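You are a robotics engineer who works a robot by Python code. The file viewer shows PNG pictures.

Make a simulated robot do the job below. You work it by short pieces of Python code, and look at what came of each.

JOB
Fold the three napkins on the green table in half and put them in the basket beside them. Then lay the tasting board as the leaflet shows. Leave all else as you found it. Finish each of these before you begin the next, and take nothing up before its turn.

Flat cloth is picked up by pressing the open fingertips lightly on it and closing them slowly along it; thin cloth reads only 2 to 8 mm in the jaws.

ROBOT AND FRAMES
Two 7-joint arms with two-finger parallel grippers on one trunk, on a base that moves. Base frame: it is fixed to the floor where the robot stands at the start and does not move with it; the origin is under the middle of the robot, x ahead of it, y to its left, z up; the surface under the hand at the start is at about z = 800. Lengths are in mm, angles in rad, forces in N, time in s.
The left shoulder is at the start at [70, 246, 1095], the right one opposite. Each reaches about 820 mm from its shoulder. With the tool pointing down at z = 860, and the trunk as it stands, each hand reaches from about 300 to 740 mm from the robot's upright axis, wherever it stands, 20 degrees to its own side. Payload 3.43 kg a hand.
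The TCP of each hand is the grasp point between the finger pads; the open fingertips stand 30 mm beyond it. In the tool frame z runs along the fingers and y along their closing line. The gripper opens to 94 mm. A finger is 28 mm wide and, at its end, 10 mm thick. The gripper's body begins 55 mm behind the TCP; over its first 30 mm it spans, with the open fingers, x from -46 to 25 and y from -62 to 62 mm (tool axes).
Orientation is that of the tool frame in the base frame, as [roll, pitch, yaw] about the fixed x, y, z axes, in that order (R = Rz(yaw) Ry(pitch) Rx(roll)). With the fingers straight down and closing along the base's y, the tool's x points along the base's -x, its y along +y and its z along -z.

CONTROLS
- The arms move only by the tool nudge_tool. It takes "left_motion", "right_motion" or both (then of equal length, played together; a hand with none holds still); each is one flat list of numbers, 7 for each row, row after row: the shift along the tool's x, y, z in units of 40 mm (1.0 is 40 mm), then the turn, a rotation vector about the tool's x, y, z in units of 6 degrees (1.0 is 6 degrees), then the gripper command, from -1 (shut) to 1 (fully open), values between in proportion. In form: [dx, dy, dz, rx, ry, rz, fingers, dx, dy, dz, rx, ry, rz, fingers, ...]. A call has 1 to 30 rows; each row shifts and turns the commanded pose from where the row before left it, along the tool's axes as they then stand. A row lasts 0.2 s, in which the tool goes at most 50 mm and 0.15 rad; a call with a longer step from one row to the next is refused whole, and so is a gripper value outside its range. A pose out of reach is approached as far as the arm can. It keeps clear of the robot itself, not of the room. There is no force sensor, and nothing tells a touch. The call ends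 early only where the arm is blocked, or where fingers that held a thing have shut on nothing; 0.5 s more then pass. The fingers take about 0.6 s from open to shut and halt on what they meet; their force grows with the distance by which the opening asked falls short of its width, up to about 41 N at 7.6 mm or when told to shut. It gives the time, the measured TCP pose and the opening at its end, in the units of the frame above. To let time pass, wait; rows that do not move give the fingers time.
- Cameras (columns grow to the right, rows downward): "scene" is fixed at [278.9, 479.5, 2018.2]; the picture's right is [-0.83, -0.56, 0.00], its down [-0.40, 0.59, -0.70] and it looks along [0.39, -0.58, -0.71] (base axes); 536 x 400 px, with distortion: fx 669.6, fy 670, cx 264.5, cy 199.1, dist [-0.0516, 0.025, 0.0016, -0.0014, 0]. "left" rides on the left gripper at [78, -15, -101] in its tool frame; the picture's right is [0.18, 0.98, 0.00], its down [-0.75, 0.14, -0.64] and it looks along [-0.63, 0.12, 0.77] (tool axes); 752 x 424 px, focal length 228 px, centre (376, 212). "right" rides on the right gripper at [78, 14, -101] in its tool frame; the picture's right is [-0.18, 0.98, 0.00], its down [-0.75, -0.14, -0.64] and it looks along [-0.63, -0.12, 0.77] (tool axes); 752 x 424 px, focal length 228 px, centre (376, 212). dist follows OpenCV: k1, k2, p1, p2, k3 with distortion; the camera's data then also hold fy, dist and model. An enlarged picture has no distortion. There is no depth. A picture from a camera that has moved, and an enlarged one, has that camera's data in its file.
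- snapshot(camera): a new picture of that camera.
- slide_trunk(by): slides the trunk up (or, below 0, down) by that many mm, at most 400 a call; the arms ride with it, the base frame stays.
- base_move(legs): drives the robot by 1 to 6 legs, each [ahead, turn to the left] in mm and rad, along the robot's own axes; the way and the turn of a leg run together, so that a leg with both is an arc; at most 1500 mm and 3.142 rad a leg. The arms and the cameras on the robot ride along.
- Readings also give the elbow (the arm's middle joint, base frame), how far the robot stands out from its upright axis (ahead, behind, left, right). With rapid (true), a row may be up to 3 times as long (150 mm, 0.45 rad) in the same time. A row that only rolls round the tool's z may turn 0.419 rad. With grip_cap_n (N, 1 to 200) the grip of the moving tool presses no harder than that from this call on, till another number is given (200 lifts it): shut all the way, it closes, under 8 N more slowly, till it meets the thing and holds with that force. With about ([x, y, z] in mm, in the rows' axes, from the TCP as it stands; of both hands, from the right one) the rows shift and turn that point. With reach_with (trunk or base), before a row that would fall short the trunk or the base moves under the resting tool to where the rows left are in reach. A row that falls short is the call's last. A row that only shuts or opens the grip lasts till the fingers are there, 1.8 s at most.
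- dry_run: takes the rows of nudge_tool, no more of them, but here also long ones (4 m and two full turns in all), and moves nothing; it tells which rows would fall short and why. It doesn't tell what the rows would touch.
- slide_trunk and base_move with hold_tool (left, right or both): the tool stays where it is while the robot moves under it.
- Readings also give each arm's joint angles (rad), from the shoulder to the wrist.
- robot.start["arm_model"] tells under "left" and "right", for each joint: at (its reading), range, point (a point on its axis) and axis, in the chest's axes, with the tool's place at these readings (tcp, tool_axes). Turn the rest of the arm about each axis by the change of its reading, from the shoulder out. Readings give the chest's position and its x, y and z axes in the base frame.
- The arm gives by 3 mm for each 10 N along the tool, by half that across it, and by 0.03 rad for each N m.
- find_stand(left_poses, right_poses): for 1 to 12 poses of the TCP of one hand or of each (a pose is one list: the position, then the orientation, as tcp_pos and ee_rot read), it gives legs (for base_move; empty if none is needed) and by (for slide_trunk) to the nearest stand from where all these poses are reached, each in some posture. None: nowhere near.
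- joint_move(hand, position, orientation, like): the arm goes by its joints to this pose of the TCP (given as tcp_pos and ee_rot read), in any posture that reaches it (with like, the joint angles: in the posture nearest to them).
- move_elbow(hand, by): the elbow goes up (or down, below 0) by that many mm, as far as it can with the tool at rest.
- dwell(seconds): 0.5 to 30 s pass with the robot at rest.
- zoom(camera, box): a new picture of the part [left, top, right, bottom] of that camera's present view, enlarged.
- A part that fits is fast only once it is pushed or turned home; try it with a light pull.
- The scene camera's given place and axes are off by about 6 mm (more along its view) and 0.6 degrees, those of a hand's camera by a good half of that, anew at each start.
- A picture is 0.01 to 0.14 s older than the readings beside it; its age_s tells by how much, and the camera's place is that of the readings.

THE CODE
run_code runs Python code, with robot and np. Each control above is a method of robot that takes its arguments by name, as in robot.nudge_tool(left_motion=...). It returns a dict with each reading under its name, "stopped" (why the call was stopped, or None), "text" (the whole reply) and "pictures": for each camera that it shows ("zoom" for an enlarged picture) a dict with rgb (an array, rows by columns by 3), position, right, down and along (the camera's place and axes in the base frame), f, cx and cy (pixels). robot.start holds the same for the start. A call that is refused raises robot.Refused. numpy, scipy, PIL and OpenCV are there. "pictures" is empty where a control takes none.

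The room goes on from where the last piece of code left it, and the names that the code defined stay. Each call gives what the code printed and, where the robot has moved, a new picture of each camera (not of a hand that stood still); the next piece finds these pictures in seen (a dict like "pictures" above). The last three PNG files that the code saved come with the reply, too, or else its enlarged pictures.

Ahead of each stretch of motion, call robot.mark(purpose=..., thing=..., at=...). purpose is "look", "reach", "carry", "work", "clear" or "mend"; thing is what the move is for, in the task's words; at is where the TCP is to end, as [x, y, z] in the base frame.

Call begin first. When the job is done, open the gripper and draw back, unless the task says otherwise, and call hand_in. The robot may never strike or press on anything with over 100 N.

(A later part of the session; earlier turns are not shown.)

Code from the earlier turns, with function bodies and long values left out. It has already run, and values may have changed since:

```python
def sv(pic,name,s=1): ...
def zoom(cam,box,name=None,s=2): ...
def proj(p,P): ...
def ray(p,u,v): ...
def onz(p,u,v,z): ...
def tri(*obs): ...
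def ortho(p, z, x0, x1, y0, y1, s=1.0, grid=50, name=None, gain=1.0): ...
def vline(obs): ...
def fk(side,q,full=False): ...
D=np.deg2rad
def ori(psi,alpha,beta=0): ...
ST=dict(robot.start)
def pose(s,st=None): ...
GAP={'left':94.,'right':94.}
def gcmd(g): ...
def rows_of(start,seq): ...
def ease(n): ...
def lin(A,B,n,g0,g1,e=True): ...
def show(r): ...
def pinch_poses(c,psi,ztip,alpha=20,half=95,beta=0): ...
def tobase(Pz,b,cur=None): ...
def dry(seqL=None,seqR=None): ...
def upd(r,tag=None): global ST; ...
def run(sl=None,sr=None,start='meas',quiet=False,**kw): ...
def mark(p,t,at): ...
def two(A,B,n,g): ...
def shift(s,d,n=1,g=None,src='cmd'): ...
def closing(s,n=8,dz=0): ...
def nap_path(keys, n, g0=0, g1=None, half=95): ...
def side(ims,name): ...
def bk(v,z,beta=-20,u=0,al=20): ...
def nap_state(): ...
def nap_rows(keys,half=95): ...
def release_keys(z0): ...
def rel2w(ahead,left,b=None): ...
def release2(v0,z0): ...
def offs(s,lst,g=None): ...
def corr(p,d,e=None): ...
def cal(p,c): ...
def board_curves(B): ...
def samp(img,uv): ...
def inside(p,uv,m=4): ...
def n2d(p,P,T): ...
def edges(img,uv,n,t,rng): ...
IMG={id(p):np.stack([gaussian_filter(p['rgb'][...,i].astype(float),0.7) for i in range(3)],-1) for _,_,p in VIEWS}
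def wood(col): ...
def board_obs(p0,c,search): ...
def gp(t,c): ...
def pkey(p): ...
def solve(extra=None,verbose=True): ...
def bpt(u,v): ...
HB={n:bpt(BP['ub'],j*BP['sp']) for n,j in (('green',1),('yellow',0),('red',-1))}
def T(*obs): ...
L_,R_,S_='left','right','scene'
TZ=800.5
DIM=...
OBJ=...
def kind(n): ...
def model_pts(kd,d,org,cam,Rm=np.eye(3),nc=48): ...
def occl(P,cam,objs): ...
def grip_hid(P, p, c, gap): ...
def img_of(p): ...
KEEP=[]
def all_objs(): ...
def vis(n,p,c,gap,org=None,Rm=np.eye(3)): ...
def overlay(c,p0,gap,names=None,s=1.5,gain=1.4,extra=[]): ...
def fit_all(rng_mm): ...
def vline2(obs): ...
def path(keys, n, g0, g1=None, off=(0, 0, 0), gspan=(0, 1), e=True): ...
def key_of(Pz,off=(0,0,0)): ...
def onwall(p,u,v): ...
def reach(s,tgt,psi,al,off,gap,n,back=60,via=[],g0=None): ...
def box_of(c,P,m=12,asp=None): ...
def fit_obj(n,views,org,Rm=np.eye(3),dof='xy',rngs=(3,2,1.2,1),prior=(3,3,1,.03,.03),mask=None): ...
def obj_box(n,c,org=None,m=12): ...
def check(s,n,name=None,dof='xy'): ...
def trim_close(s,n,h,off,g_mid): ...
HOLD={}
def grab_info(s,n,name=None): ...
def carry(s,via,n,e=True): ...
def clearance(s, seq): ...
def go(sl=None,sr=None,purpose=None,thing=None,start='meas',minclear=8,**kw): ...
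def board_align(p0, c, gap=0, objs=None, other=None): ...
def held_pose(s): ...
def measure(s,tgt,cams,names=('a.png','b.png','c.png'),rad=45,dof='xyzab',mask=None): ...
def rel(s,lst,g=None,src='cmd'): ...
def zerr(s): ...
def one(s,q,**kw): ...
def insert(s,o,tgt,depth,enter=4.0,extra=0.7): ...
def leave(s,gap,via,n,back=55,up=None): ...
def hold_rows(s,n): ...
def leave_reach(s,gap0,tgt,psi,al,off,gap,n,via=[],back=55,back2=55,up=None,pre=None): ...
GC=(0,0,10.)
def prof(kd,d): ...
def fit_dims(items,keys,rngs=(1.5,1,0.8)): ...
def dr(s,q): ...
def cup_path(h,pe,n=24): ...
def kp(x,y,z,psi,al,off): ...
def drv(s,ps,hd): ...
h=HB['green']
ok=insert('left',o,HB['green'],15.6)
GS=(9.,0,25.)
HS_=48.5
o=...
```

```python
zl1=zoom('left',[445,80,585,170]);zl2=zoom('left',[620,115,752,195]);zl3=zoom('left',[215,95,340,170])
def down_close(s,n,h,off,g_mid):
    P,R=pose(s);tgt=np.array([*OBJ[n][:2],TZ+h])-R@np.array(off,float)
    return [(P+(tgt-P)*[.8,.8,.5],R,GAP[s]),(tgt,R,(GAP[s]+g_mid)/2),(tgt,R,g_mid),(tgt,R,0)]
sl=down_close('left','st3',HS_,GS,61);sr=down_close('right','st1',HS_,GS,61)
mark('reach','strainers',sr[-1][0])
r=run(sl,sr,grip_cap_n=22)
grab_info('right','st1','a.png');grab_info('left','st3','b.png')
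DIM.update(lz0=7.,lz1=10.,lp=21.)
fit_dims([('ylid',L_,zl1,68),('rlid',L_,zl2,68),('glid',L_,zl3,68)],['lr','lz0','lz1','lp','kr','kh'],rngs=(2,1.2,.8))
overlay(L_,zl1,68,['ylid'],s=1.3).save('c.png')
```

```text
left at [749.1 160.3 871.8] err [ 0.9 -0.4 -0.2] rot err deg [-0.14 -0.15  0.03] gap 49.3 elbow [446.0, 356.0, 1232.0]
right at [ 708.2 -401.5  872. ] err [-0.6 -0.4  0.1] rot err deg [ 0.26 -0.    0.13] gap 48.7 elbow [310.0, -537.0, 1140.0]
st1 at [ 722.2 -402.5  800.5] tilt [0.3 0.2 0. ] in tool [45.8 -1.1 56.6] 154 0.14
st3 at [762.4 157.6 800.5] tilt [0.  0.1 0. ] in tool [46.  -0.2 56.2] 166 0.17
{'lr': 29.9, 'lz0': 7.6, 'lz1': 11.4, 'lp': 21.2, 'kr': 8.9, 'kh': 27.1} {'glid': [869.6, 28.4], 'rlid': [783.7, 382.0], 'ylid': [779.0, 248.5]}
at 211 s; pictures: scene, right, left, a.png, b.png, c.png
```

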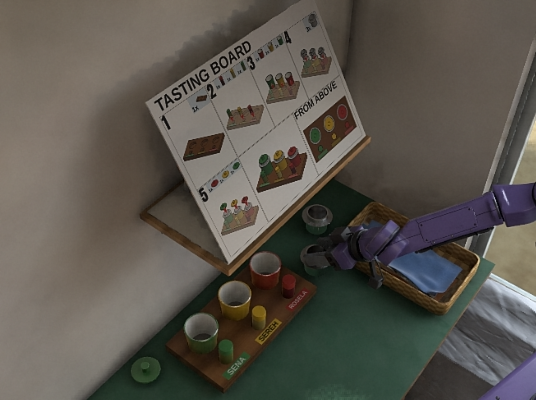

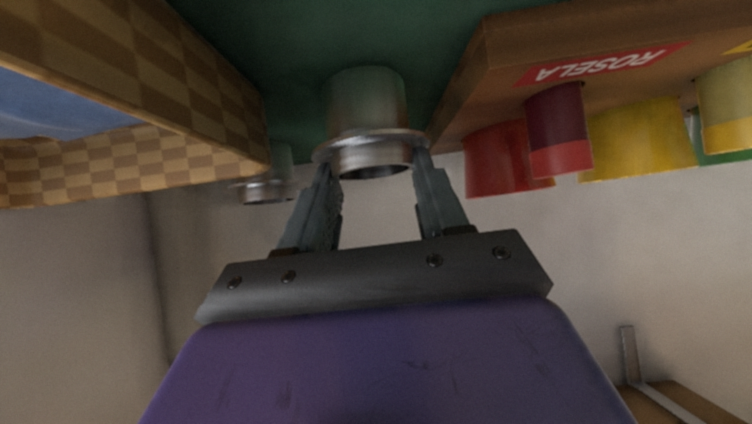

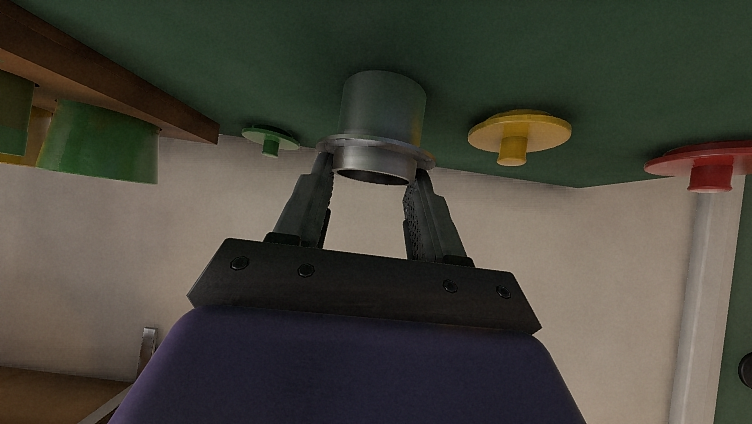

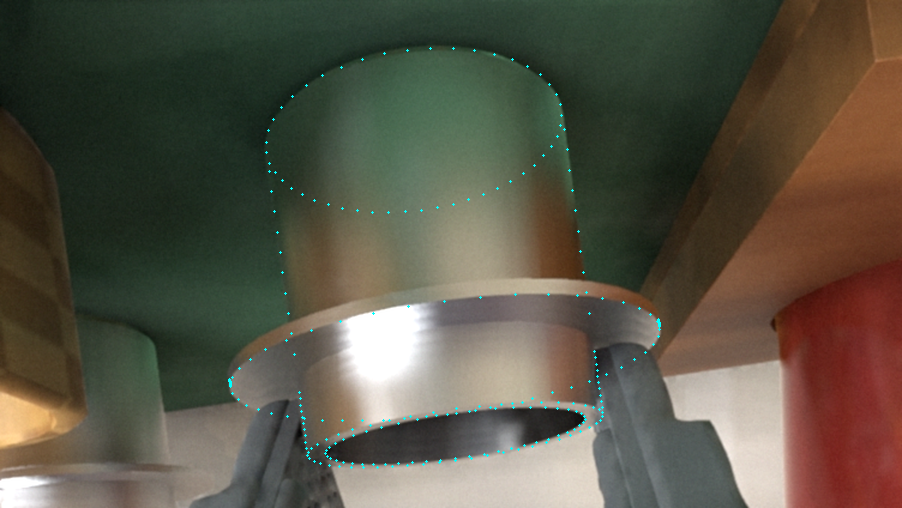

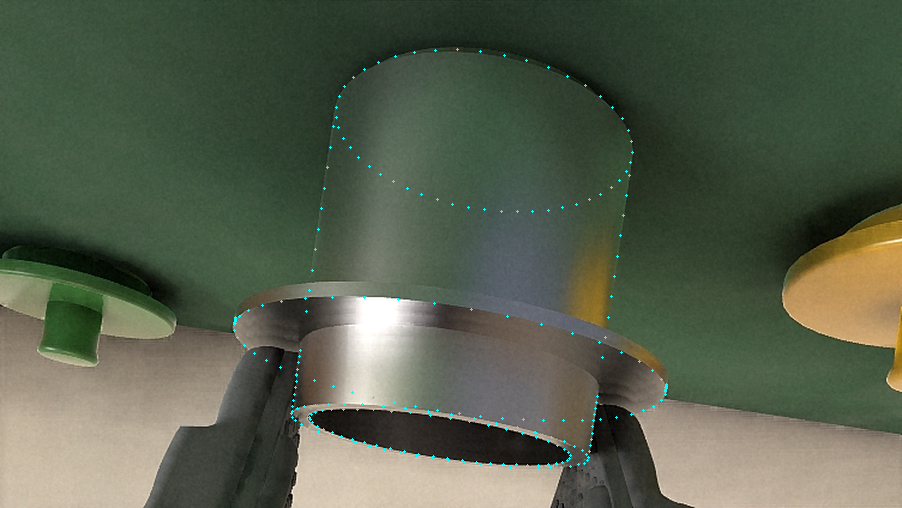

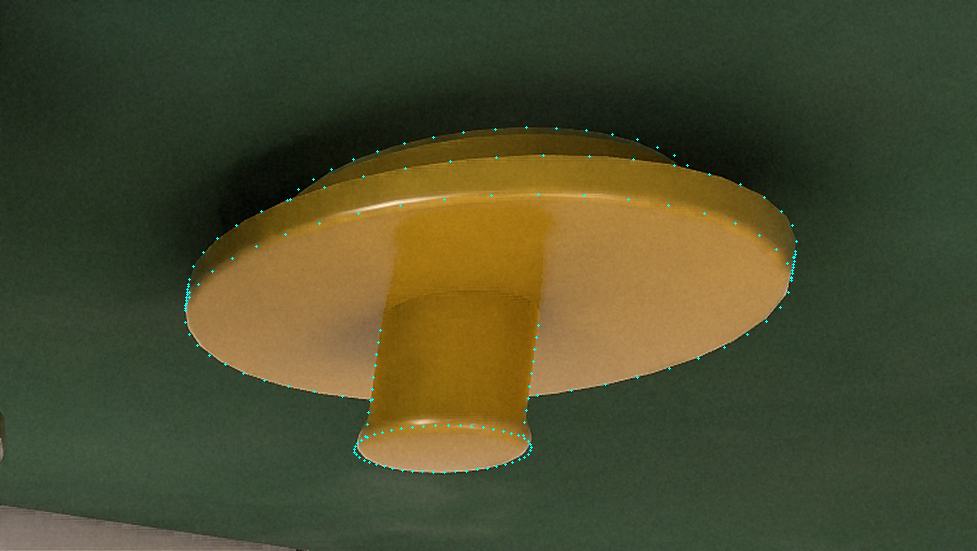

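```python
CT=808.2+70.2
hr=HB['red'];hg=HB['green']
sr=carry('right',[(723,-402,850,0,50),(738,-378,884,2,50),(780,-315,887,5,50),(hr[0],hr[1],883,5,50)],15)
sl=carry('left',[(763,156,850,-10,50),(780,80,885,-14,50),(803,-50,887,-20,50),(hg[0],hg[1],883,-20,50)],15)
r=go(sl,sr,'carry','strainers')
if r:
    oR,_=measure('right',hr,['right','scene'],names=('a.png',),rad=45)
    oL,_=measure('left',hg,['left','scene'],names=('b.png','c.png'),rad=45)
```

```text
left shelf clearance 25
right shelf clearance 23
left at [798.6 -80.3 955.2] err [2.  0.5 0.9] rot err deg [ 0.05  0.08 -0.01] gap 49.3 elbow [489.0, 144.0, 1309.0]
right at [ 778.3 -295.4  953.4] err [-0.9 -0.2 -1.1] rot err deg [ 0.08 -0.19  0.15] gap 48.7 elbow [369.0, -453.0, 1182.0]
right board pts 0 [0. 0. 0. 0. 0. 0.]
scene board pts 46 [-0.  -0.1 -0.   0.2 -0.1  0.1]
   right alone: off target [-0.9 -0.2 58.4] 145 0.19
   scene alone: off target [ 0.6 -0.5 58.4] 93 0.17
told [-0.6 -0.  58.4] fit [ 0.7 -0.7 58.1] tilt [-0.   0.1] axis [0.001 0.    1.   ] 227 0.18
left board pts 0 [0. 0. 0. 0. 0. 0.]
scene board pts 32 [-0.  -0.1 -0.   0.2 -0.  -0. ]
   left alone: off target [ 1.7  0.7 60.4] 157 0.1
   scene alone: off target [ 0.9  0.3 60.4] 103 0.09
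told [ 1.9  0.5 60.4] fit [ 0.8  0.6 60.5] tilt [0.1 0.3] axis [ 0.006 -0.002  1.   ] 260 0.17
at 215 s; pictures: scene, right, left, a.png, b.png, c.png
```

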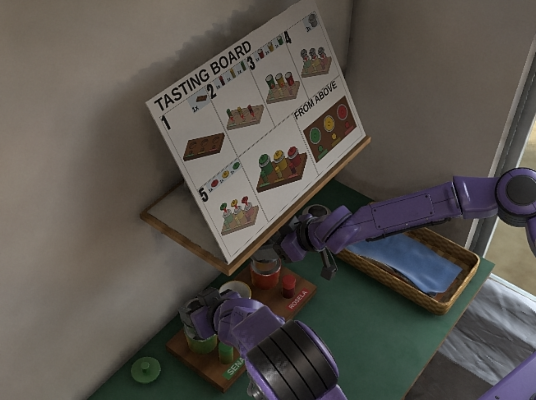

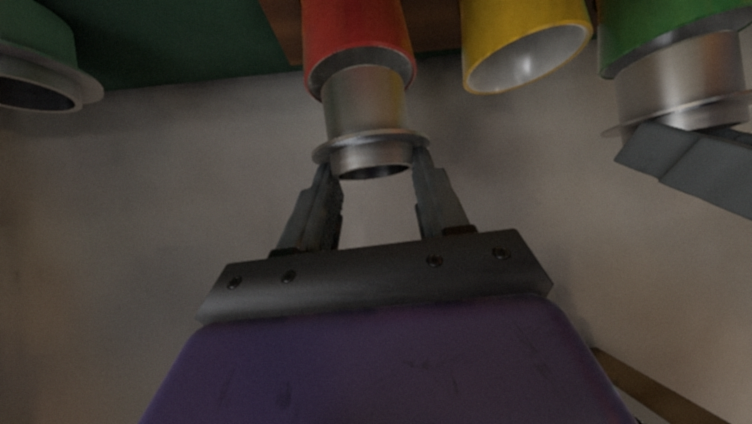

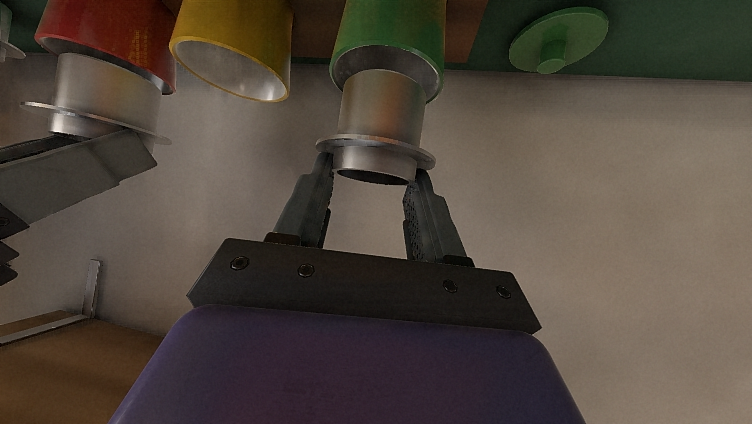

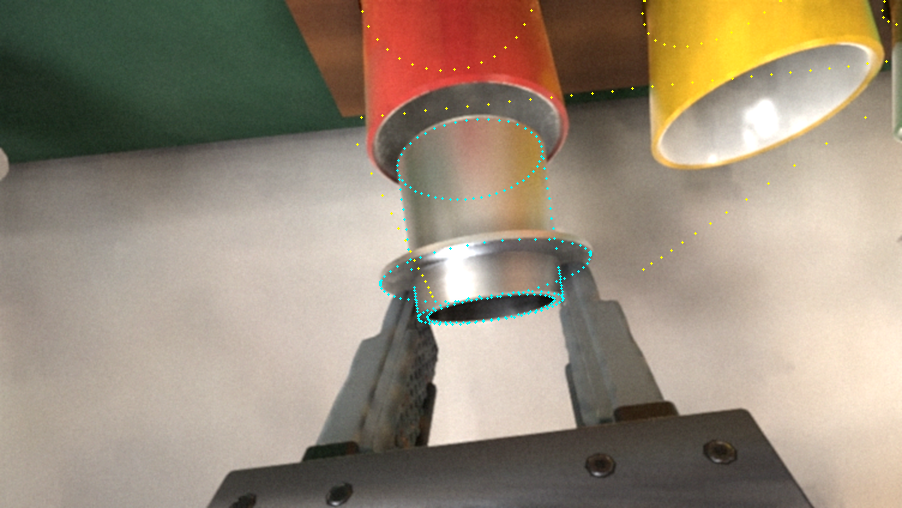

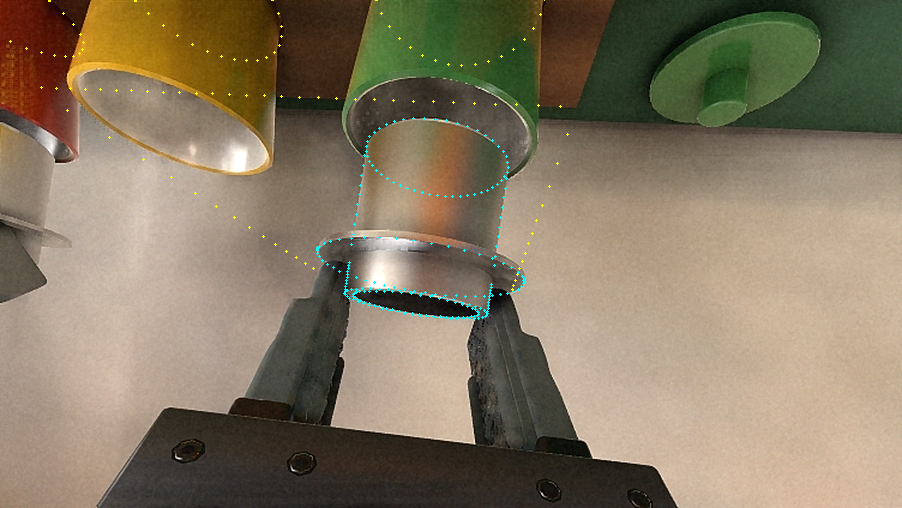

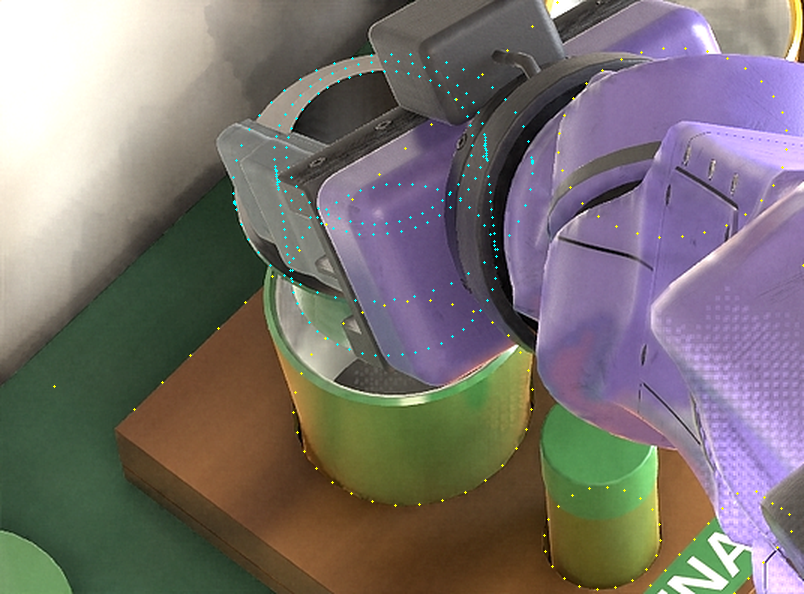

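```python
SB=CT-39.0
def lower_rows(s,o,tgt,zb,extra=0.7,fr=(.15,.42,.7,.88,.96,1)):
    dx,dy=(tgt-o)[:2];dz=zb-extra-o[2]
    return rel(s,[(dx,dy,dz*u) for u in fr],src='meas')
sl=lower_rows('left',oL,hg,SB);sr=lower_rows('right',oR,hr,SB)
mark('carry','strainers',sr[-1][0])
r=run(sl,sr)
print(held_pose('left')[0].round(1),held_pose('right')[0].round(1))
zoom('left',[280,100,480,215],'a.png',1.3);zoom('right',[280,100,480,215],'b.png',1.3)
```

```text
left at [797.1 -81.7 910.4] err [-0.7 -0.8  0.5] rot err deg [ 0.04 -0.01  0.05] gap 49.3 elbow [518.0, 154.0, 1277.0]
right at [ 777.3 -295.3  910.4] err [-0.3 -0.6 -0.1] rot err deg [-0.    0.   -0.06] gap 48.7 elbow [376.0, -454.0, 1157.0]
[809.6 -86.4 839.1] [ 791.5 -295.1  838.9]
at 217 s; pictures: scene, right, left, a.png, b.png
```

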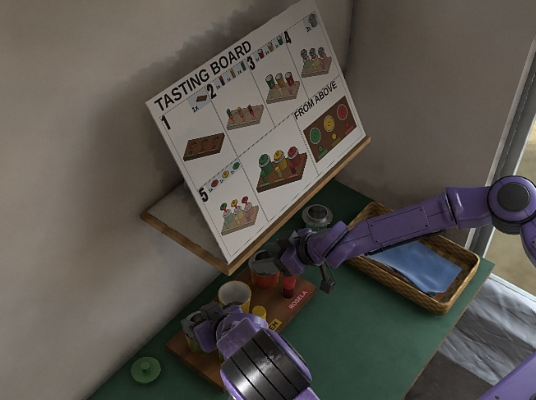

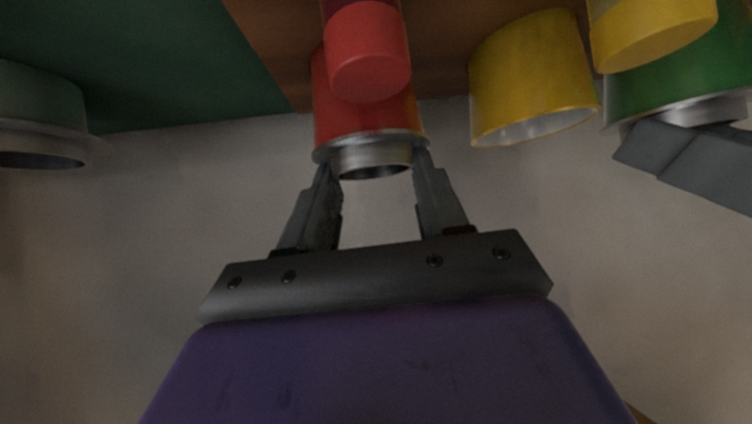

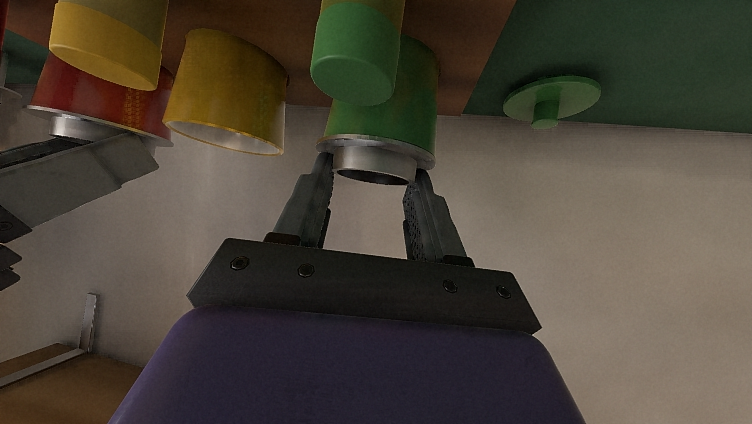

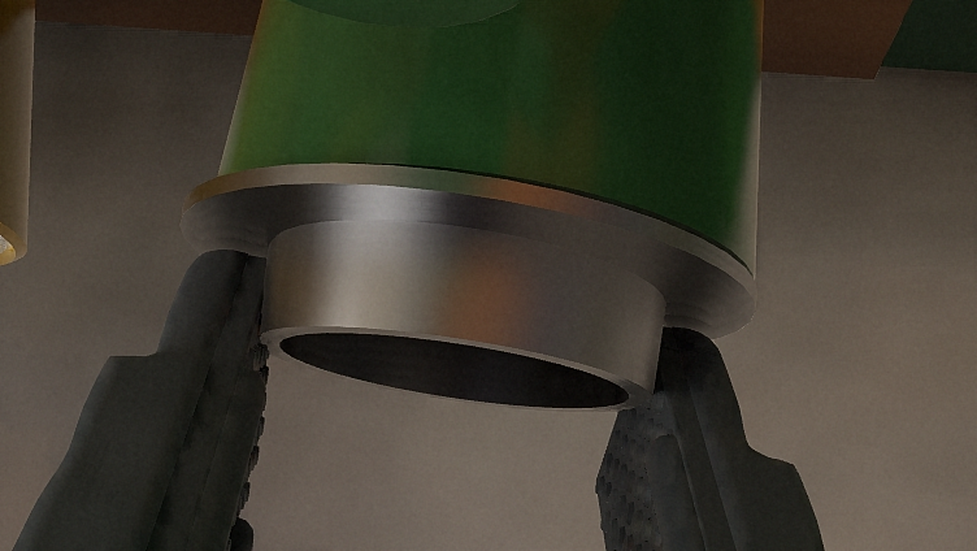

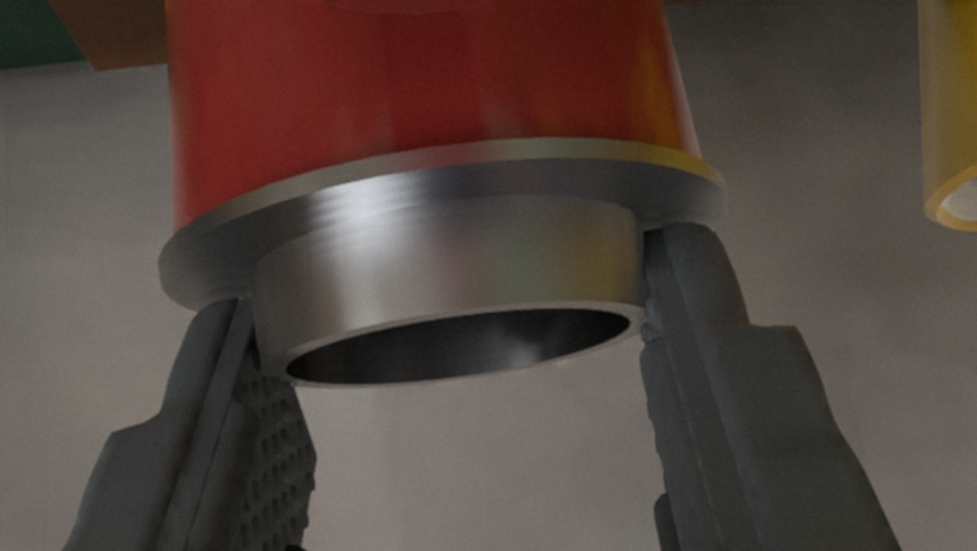

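```python
OBJ['st1']=[*hr[:2],SB];OBJ['st3']=[*hg[:2],SB]
HL=18.9
sr=leave_reach('right',68,[*OBJ['st2'],TZ+HS_+9],-15,50,GS,68,14,via=[(755,-410,908,-6,50)],up=(-30,-3,28),pre=(-20,8,30))
sl=leave_reach('left',68,[OBJ['rlid'][0]-14,OBJ['rlid'][1],TZ+HL+26],0,50,GS,36,14,via=[(755,130,905,-10,50)],up=(-28,10,28),pre=(-14,-25,22))
mark('clear','strainers',sr[4][0]);r=go(sl,sr,'reach','strainer')
if r:
    o=check('right','st2','a.png');P,R=pose('right');print(' axis from grasp point',(o+[0,0,HS_]-P-R@GS).round(1))
    o=check('left','rlid','b.png')
```

```text
left shelf clearance 55
right shelf clearance 57
NOT RUN left hand would fall short: row 10, 11, 12, 13, 14, 15 (row 10: joint 1, 5 at its end (1 is at the shoulder); short by 47.0 mm and 0.035 rad; another posture of the arm reaches the last pose; with reach_with the robot looks for a place from which the rows are in reach)
at 217 s; pictures: scene
```

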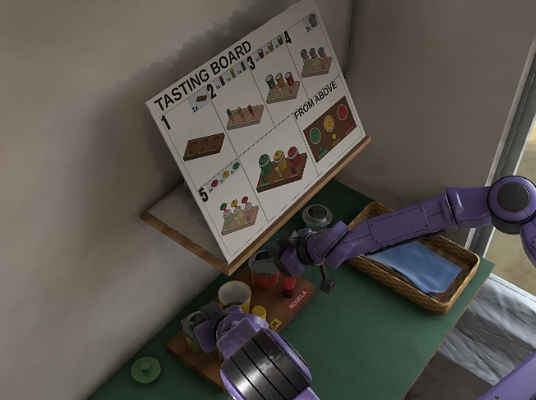

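```python
print(ST['left_joint angles'])
def lid_reach(pe,al=50):
    u=np.array([np.cos(D(pe)),np.sin(D(pe)),0]);t=np.array([*OBJ['rlid'],TZ+HL+26])-14*u
    return leave_reach('left',68,t,pe,al,GS,36,14,via=[(765,130,905,(pe-20)/2,50)],up=(-28,10,28),pre=(-14,-25,22))
for pe in (-20,12,25,35):
    q=lid_reach(pe);q2=q+[(*kp(*OBJ['rlid'],TZ+HL,pe,50,GS),36),(*kp(775,330,880,pe,50,GS),0),(*kp(790,130,918,(pe-20)/2,50,GS),0),(*kp(800,-100,918,-22,50,GS),0),(*kp(793,-295,916,-32,50,GS),0),(*kp(793,-295,903,-32,50,GS),0)]
    print(pe,dr('left',q2))
```

```text
[2.377, 0.295, 0.274, 1.887, -2.435, -0.504, 2.433]
-20 left hand would fall short: row 9, 10, 11, 12, 13, 14, 15, 16, 17, 18 (row 9: joint 1, 5 at its end (1 is at the shoulder); short by 49.0 mm and 0.0 rad; another posture of the arm reaches the last pose; with reach_with the robot looks for a place from which t
12 left hand would fall short: row 13, 14, 15, 16 (row 13: joint 1, 5 at its end (1 is at the shoulder); short by 33.0 mm and 0.017 rad; another posture of the arm reaches the last pose; with reach_with the robot looks for a place from which the rows are in reach
25 every row is in reach
35 every row is in reach
at 217 s; pictures: scene
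```

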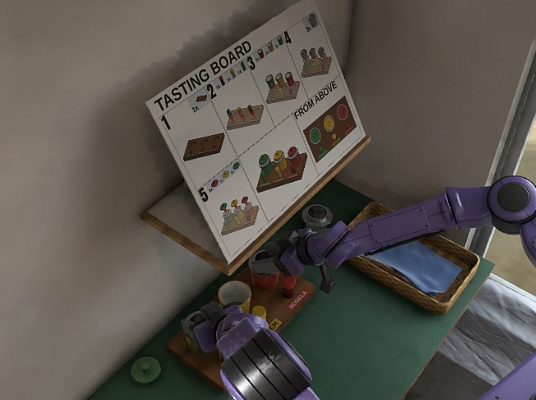

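```python
sl=lid_reach(30)
mark('clear','strainers',sr[4][0]);r=go(sl,sr,'reach','strainer')
if r:
    o=check('right','st2','a.png');P,R=pose('right');print(' axis from grasp point',(o+[0,0,HS_]-P-R@GS).round(1))
    o=check('left','rlid','b.png');print(ST['left_joint angles'])
```

```text
left shelf clearance 55
right shelf clearance 57
Traceback (most recent call last):
  File "code82", line 3, in <module>
    mark('clear','strainers',sr[4][0]);r=go(sl,sr,'reach','strainer')
                                         ~~^^^^^^^^^^^^^^^^^^^^^^^^^^
  File "code59", line 21, in go
    return run(sl,sr,start=start,**kw)
  File "code11", line 11, in run
    r=robot.nudge_tool(**kw);upd(r)
Refused: row 7 steps farther than a row can; nothing moved
at 217 s; pictures: scene
```

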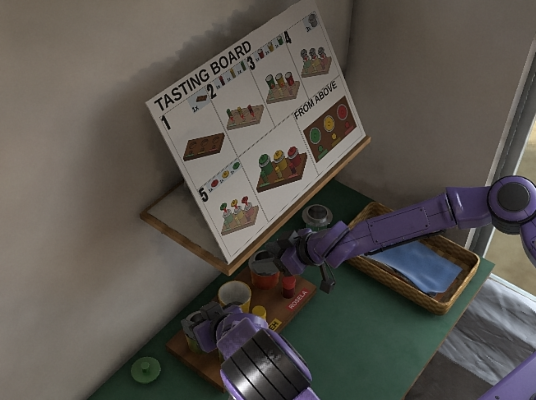

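```python
sr=leave_reach('right',68,[*OBJ['st2'],TZ+HS_+9],-15,50,GS,68,17,via=[(755,-410,908,-6,50)],up=(-30,-3,28),pre=(-20,8,30))
pe=30;u=np.array([np.cos(D(pe)),np.sin(D(pe)),0]);t=np.array([*OBJ['rlid'],TZ+HL+26])-14*u
sl=leave_reach('left',68,t,pe,50,GS,36,17,via=[(765,130,905,5,50)],up=(-28,10,28),pre=(-14,-25,22))
mark('clear','strainers',sr[4][0]);r=go(sl,sr,'reach','strainer')
if r:
    o=check('right','st2','a.png');P,R=pose('right');print(' axis from grasp point',(o+[0,0,HS_]-P-R@GS).round(1))
    o=check('left','rlid','b.png');print(ST['left_joint angles'])
```

```text
left shelf clearance 56
right shelf clearance 57
left at [762.1 368.7 866.1] err [ 2.1  0.4 -2.3] rot err deg [-0.16  0.15 -0.07] gap 35.1 elbow [456.0, 332.0, 1254.0]
right at [ 775.5 -510.2  882. ] err [ 0.5 -0.1  1. ] rot err deg [0.01 0.1  0.28] gap 67.6 elbow [339.0, -510.0, 1140.0]
st2 at [ 786.2 -513.9  800.5] moved [-1.7 -0.4  0. ] n 189 med 0.08
 axis from grasp point [ -2.2  -0.3 -10. ]
rlid at [783.1 382.5 800.5] moved [-0.6  0.4  0. ] n 169 med 0.16
[2.731, 0.829, -0.541, 1.927, -2.56, -0.628, 2.63]
at 222 s; pictures: scene, right, left, a.png, b.png
```

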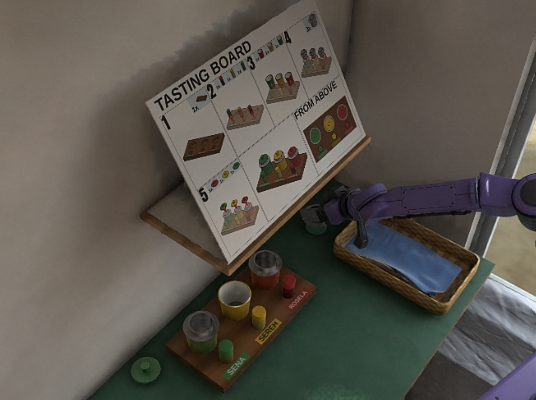

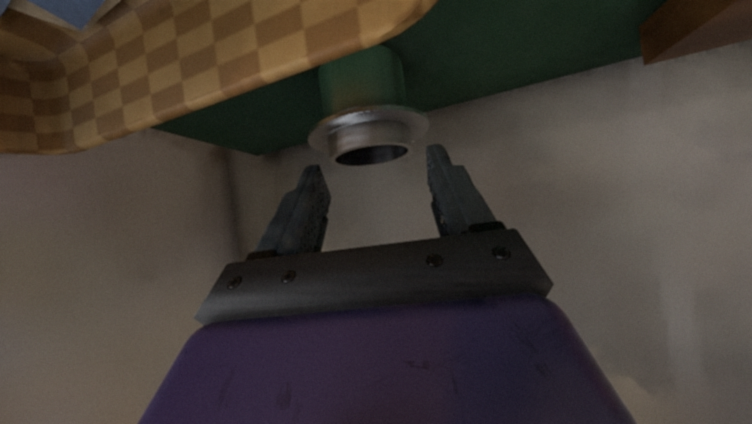

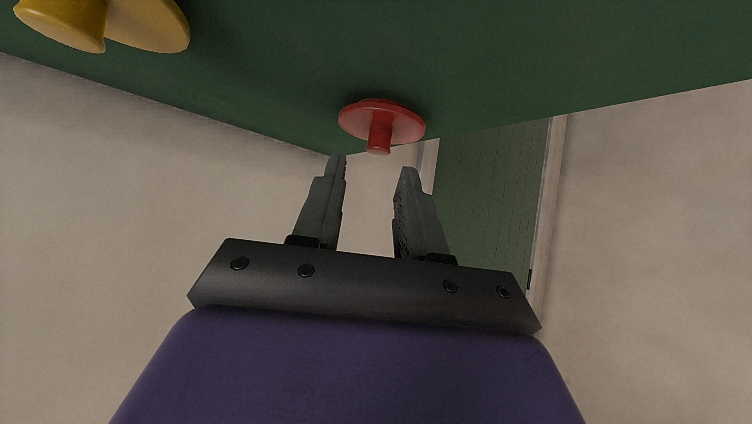

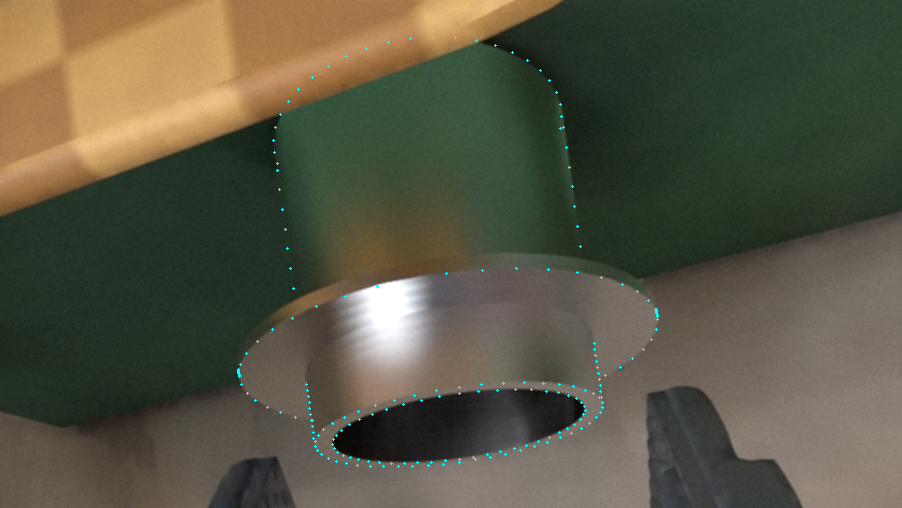

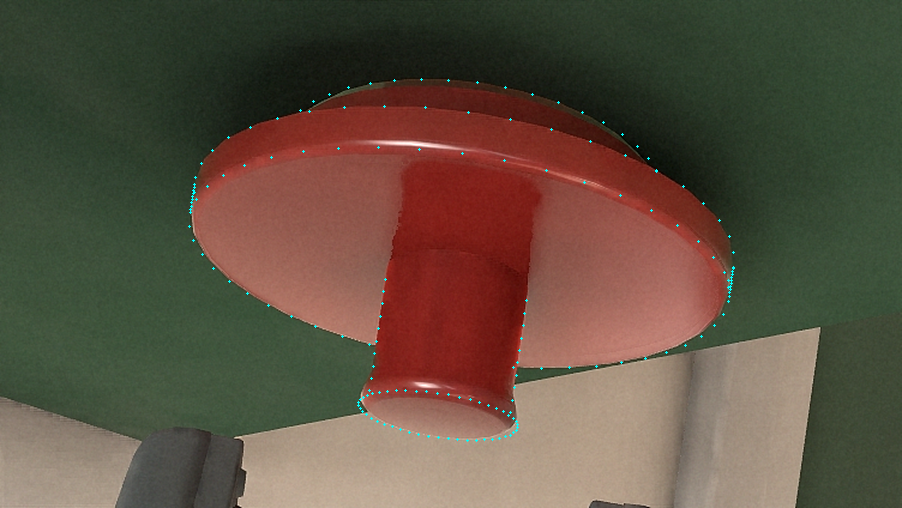

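```python
r=one('right',down_close('right','st2',HS_,GS,61),grip_cap_n=22)
grab_info('right','st2')
hy=HB['yellow']
if 46<ST['right_finger_gap']<53:
    sr=carry('right',[(784,-511,850,-15,50),(748,-420,884,-5,50),(718,-300,886,8,50),(748,-220,886,16,50),(hy[0],hy[1],883,18,50)],19)
    r=go(None,sr,'carry','strainer')
    if r: oR,_=measure('right',hy,['right','scene'],names=('a.png','b.png'),rad=45)
```

```text
right at [ 773.7 -511.   872.1] err [ 0.4 -0.5  0.1] rot err deg [ 0.06  0.1  -0.48] gap 49.9 elbow [340.0, -510.0, 1136.0]
st2 at [ 786.1 -515.8  800.5] tilt [0.1 0.1 0. ] in tool [46.1 -1.4 56.4] 132 0.1
right shelf clearance 18
right at [ 785.9 -191.8  953. ] err [-2.   1.4 -1.6] rot err deg [-0.03 -0.33  0.04] gap 49.9 elbow [395.0, -403.0, 1173.0]
right board pts 16 [ 0.   0.6  0.2 -0.9  0.6 -0.5]
scene board pts 51 [-0.  -0.1  0.   0.2  0.   0.2]
   right alone: off target [-0.4  1.9 58. ] 154 0.22
   scene alone: off target [-1.   1.6 58. ] 131 0.08
told [-1.6  1.4 58. ] fit [-1.1  1.7 58.5] tilt [-0.2 -0.4] axis [-0.008  0.002  1.   ] 282 0.11
at 229 s; pictures: scene, right, a.png, b.png
```

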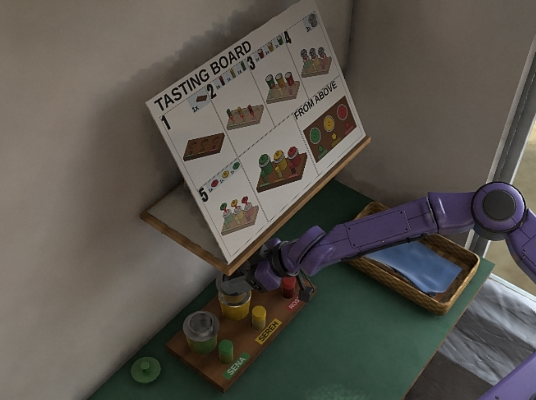

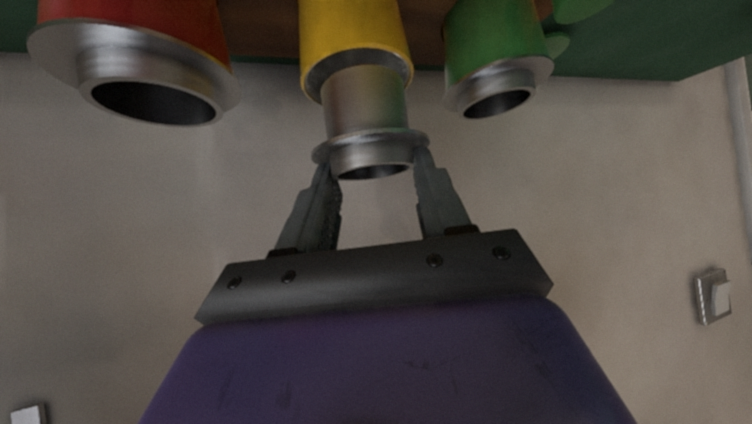

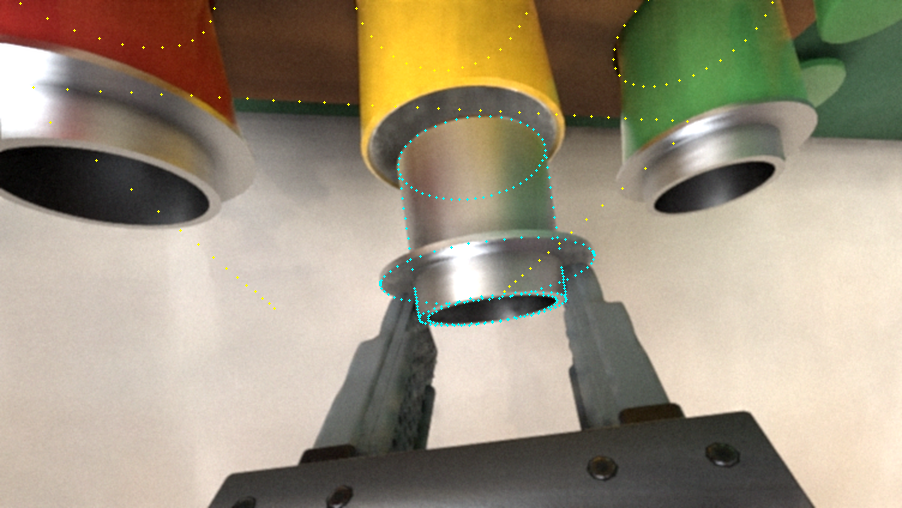

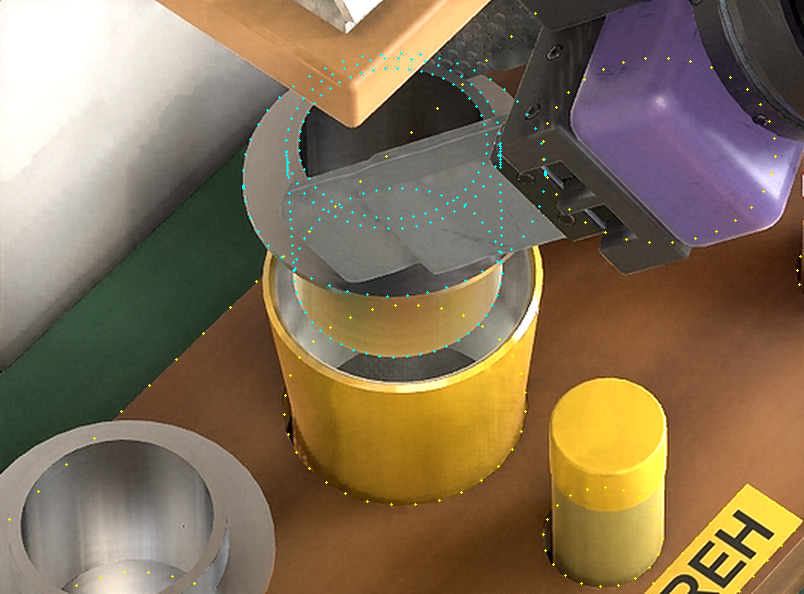

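```python
mark('carry','strainer',pose('right')[0]-[0,0,43])
r=one('right',lower_rows('right',oR,hy,SB,extra=0.5));print(held_pose('right')[0].round(1))
if abs(zerr('right'))<2:
    OBJ['st2']=[*hy[:2],SB]
    sr=leave('right',68,[(690,-300,945,16,50),(590,-450,945,15,50)],11,up=(-30,-10,27))
    r=go(None,sr,'clear','strainer')
    zs=zoom('scene',[170,240,310,375],'a.png',1.8)
    q,nn,e6=board_align(zs,S_)
    for n in ('st1','st2','st3'):
        o,Rm,nn,md=fit_obj(n,[(S_,q,0),(R_,robot.snapshot(camera='right')['pictures']['right'],68)],OBJ[n],dof='xyz');print(n,o.round(1),nn,md)
```

```text
right at [ 787.5 -193.7  910.3] err [ 0.5 -0.2  0.4] rot err deg [0. 0. 0.] gap 49.9 elbow [401.0, -401.0, 1150.0]
[ 801.2 -190.9  838.8]
right shelf clearance 50
right at [ 591.2 -451.   946.8] err [ 1.2 -1.   1.8] rot err deg [-0.26  0.44  0.46] gap 67.9 elbow [164.0, -591.0, 1174.0]
st1 [ 793.4 -296.8  836.8] 199 0.14093292383586414
st2 [ 801.7 -190.4  838.4] 309 0.16444458747315488
st3 [808.6 -86.5 838.5] 305 0.1749033503503301
at 234 s; pictures: scene, right, a.png
```

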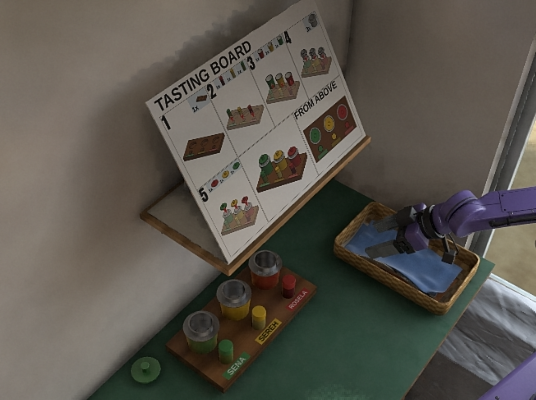

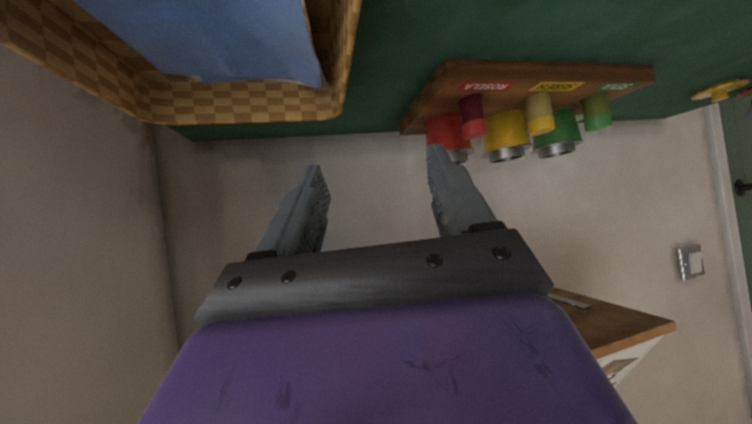

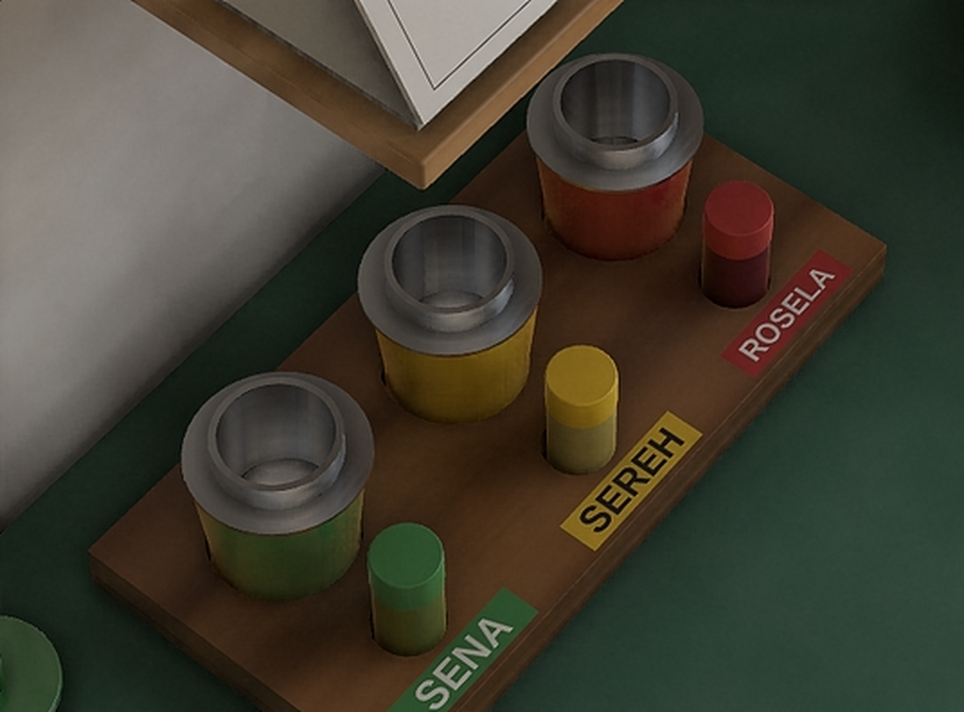

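```python
SB=838.6
for n in ('st1','st2','st3'):
    o,Rm,nn,md=fit_obj(n,[(S_,q,0)],[*OBJ[n][:2],SB],dof='xy');OBJ[n]=list(o);print(n,o.round(1),nn,round(md,2))
STOP=SB+53.0
tg=np.array([*OBJ['rlid'],TZ+HL])
sl=path([key_of(pose('left'),GS),(*(tg+[-2,-1,10]),30,50),(*tg,30,50)],4,35,30,GS)
r=go(sl,None,'reach','red lid')
o=check('left','rlid');P,R=pose('left');print(' axis from grasp point',(o+[0,0,HL]-P-R@GS).round(1))
r=one('left',trim_close('left','rlid',HL,GS,25),grip_cap_n=20)
grab_info('left','rlid','a.png')
```

```text
st1 [ 792.5 -295.4  838.6] 173 0.1
st2 [ 801.7 -190.4  838.6] 172 0.09
st3 [808.6 -86.5 838.6] 180 0.11
left shelf clearance 342
left at [771.9 375.7 843.1] err [ 0.4 -0.1  0.7] rot err deg [-0.26 -0.04 -0.  ] gap 29.0 elbow [465.0, 342.0, 1230.0]
rlid at [782.8 382.6 800.5] moved [-0.3  0.2  0. ] n 166 med 0.23
 axis from grasp point [-0.7  0.4 -0.7]
left at [771.4 376.5 842.1] err [ 0.2  0.4 -0.3] rot err deg [0.45 0.13 0.25] gap 16.2 elbow [466.0, 341.0, 1229.0]
rlid at [783.2 383.  800.5] tilt [ 0.4 -0.1  0. ] in tool [23.2 -0.5 37. ] 126 0.24
at 236 s; pictures: scene, left, a.png
```

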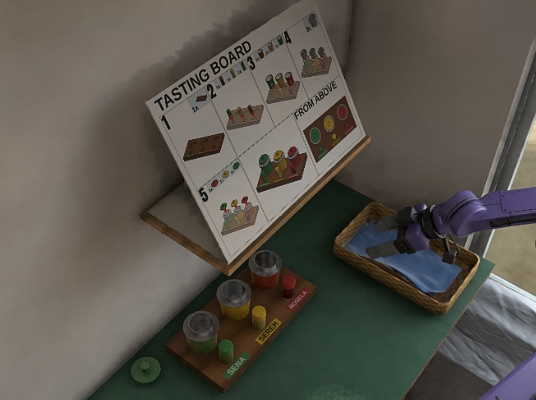

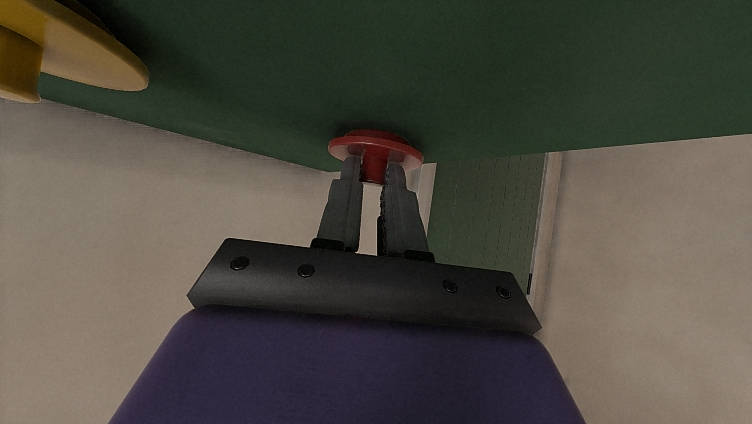

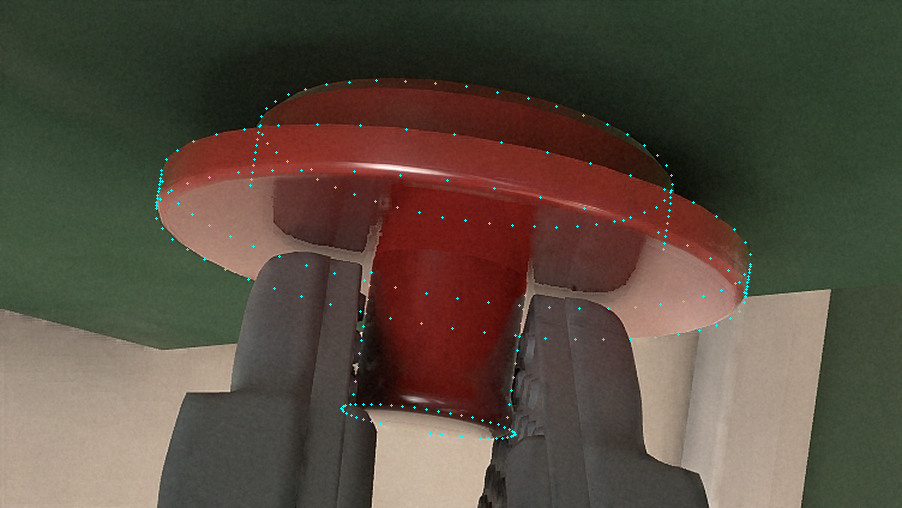

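```python
def lid_measure(st,names=('a.png','b.png','c.png'),cams=('left','right','scene')):
    s='left';n=HOLD[s][0];org,Rm=held_pose(s);keep=OBJ[n];OBJ[n]=list(org);out=[]
    pts=np.vstack([model_pts('lid',DIM,org,np.array([0,0,900.]),Rm)[0],model_pts('st',DIM,np.array(OBJ[st]),np.array([0,0,900.]))[0]]);pts=pts[pts[:,2]>870]
    views=[]
    for c in cams:
        z=zoom(c,box_of(c,pts,8));g=ST.get(c+'_finger_gap',0)
        try:
            so,_,n1,m1=fit_obj(st,[(c,z,g)],OBJ[st],dof='xyz',prior=(1,1,.7,1,1),mask=lambda P,p:P[:,2]>875)
            d=so-np.array(OBJ[st]);q=dict(z);q['position']=np.array(z['position'])-d;IMG[id(q)]=img_of(z);KEEP.append(q)
            o,_,n2,m2=fit_obj(n,[(c,q,g)],org,Rm,dof='xy');print(c,'strainer seen off',d.round(1),n1,round(m1,2),'| lid alone',(o-np.array([*OBJ[st][:2],STOP])).round(1),n2,round(m2,2))
            views.append((c,q,g))
        except Exception as e: print(c,'no fit',e)
    o,R2,nn,md=fit_obj(n,views,org,Rm,dof='xyzab',prior=(2,2,1,.03,.03));tgt=np.array([*OBJ[st][:2],STOP])
    print('told',(org-tgt).round(1),'fit',(o-tgt).round(1),'axis',R2[:,2].round(3),nn,round(md,2))
    for (c,q,g),f_ in zip(views,names):
        overlay(c,q,g,[st],s=1.2 if c!='scene' else 1.5,gain=1.6,extra=[(model_pts('lid',DIM,o,cal(q,c)['position'],R2)[0],(255,255,0))]).save(f_)
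    OBJ[n]=keep
    return o,tgt
t=OBJ['st1']
sl=carry('left',[(783,377,838,30,50),(792,160,898,6,50),(801,-100,902,-22,50),(796,-250,902,-30,50),(t[0],t[1],STOP+4.5,-30,50)],26)
r=go(sl,None,'carry','red lid')
if r: o,tgt=lid_measure('st1')
```

```text
left shelf clearance 25
left at [ 777.  -288.1  940.4] err [-4.1  0.2  2.7] rot err deg [ 0.   -0.02 -0.1 ] gap 16.2 elbow [496.0, 24.0, 1257.0]
left strainer seen off [0.6 0.5 0.4] 131 0.04 | lid alone [-4.5  0.   7.2] 120 0.32
right no fit need at least one array to concatenate
scene strainer seen off [-0.2  0.3 -0.2] 70 0.07 | lid alone [-3.9 -0.1  7.2] 81 0.22
told [-4.1  0.1  7.2] fit [-3.4 -0.6  6.7] axis [-0.002  0.001  1.   ] 192 0.23
at 244 s; pictures: scene, left, a.png, b.png
```

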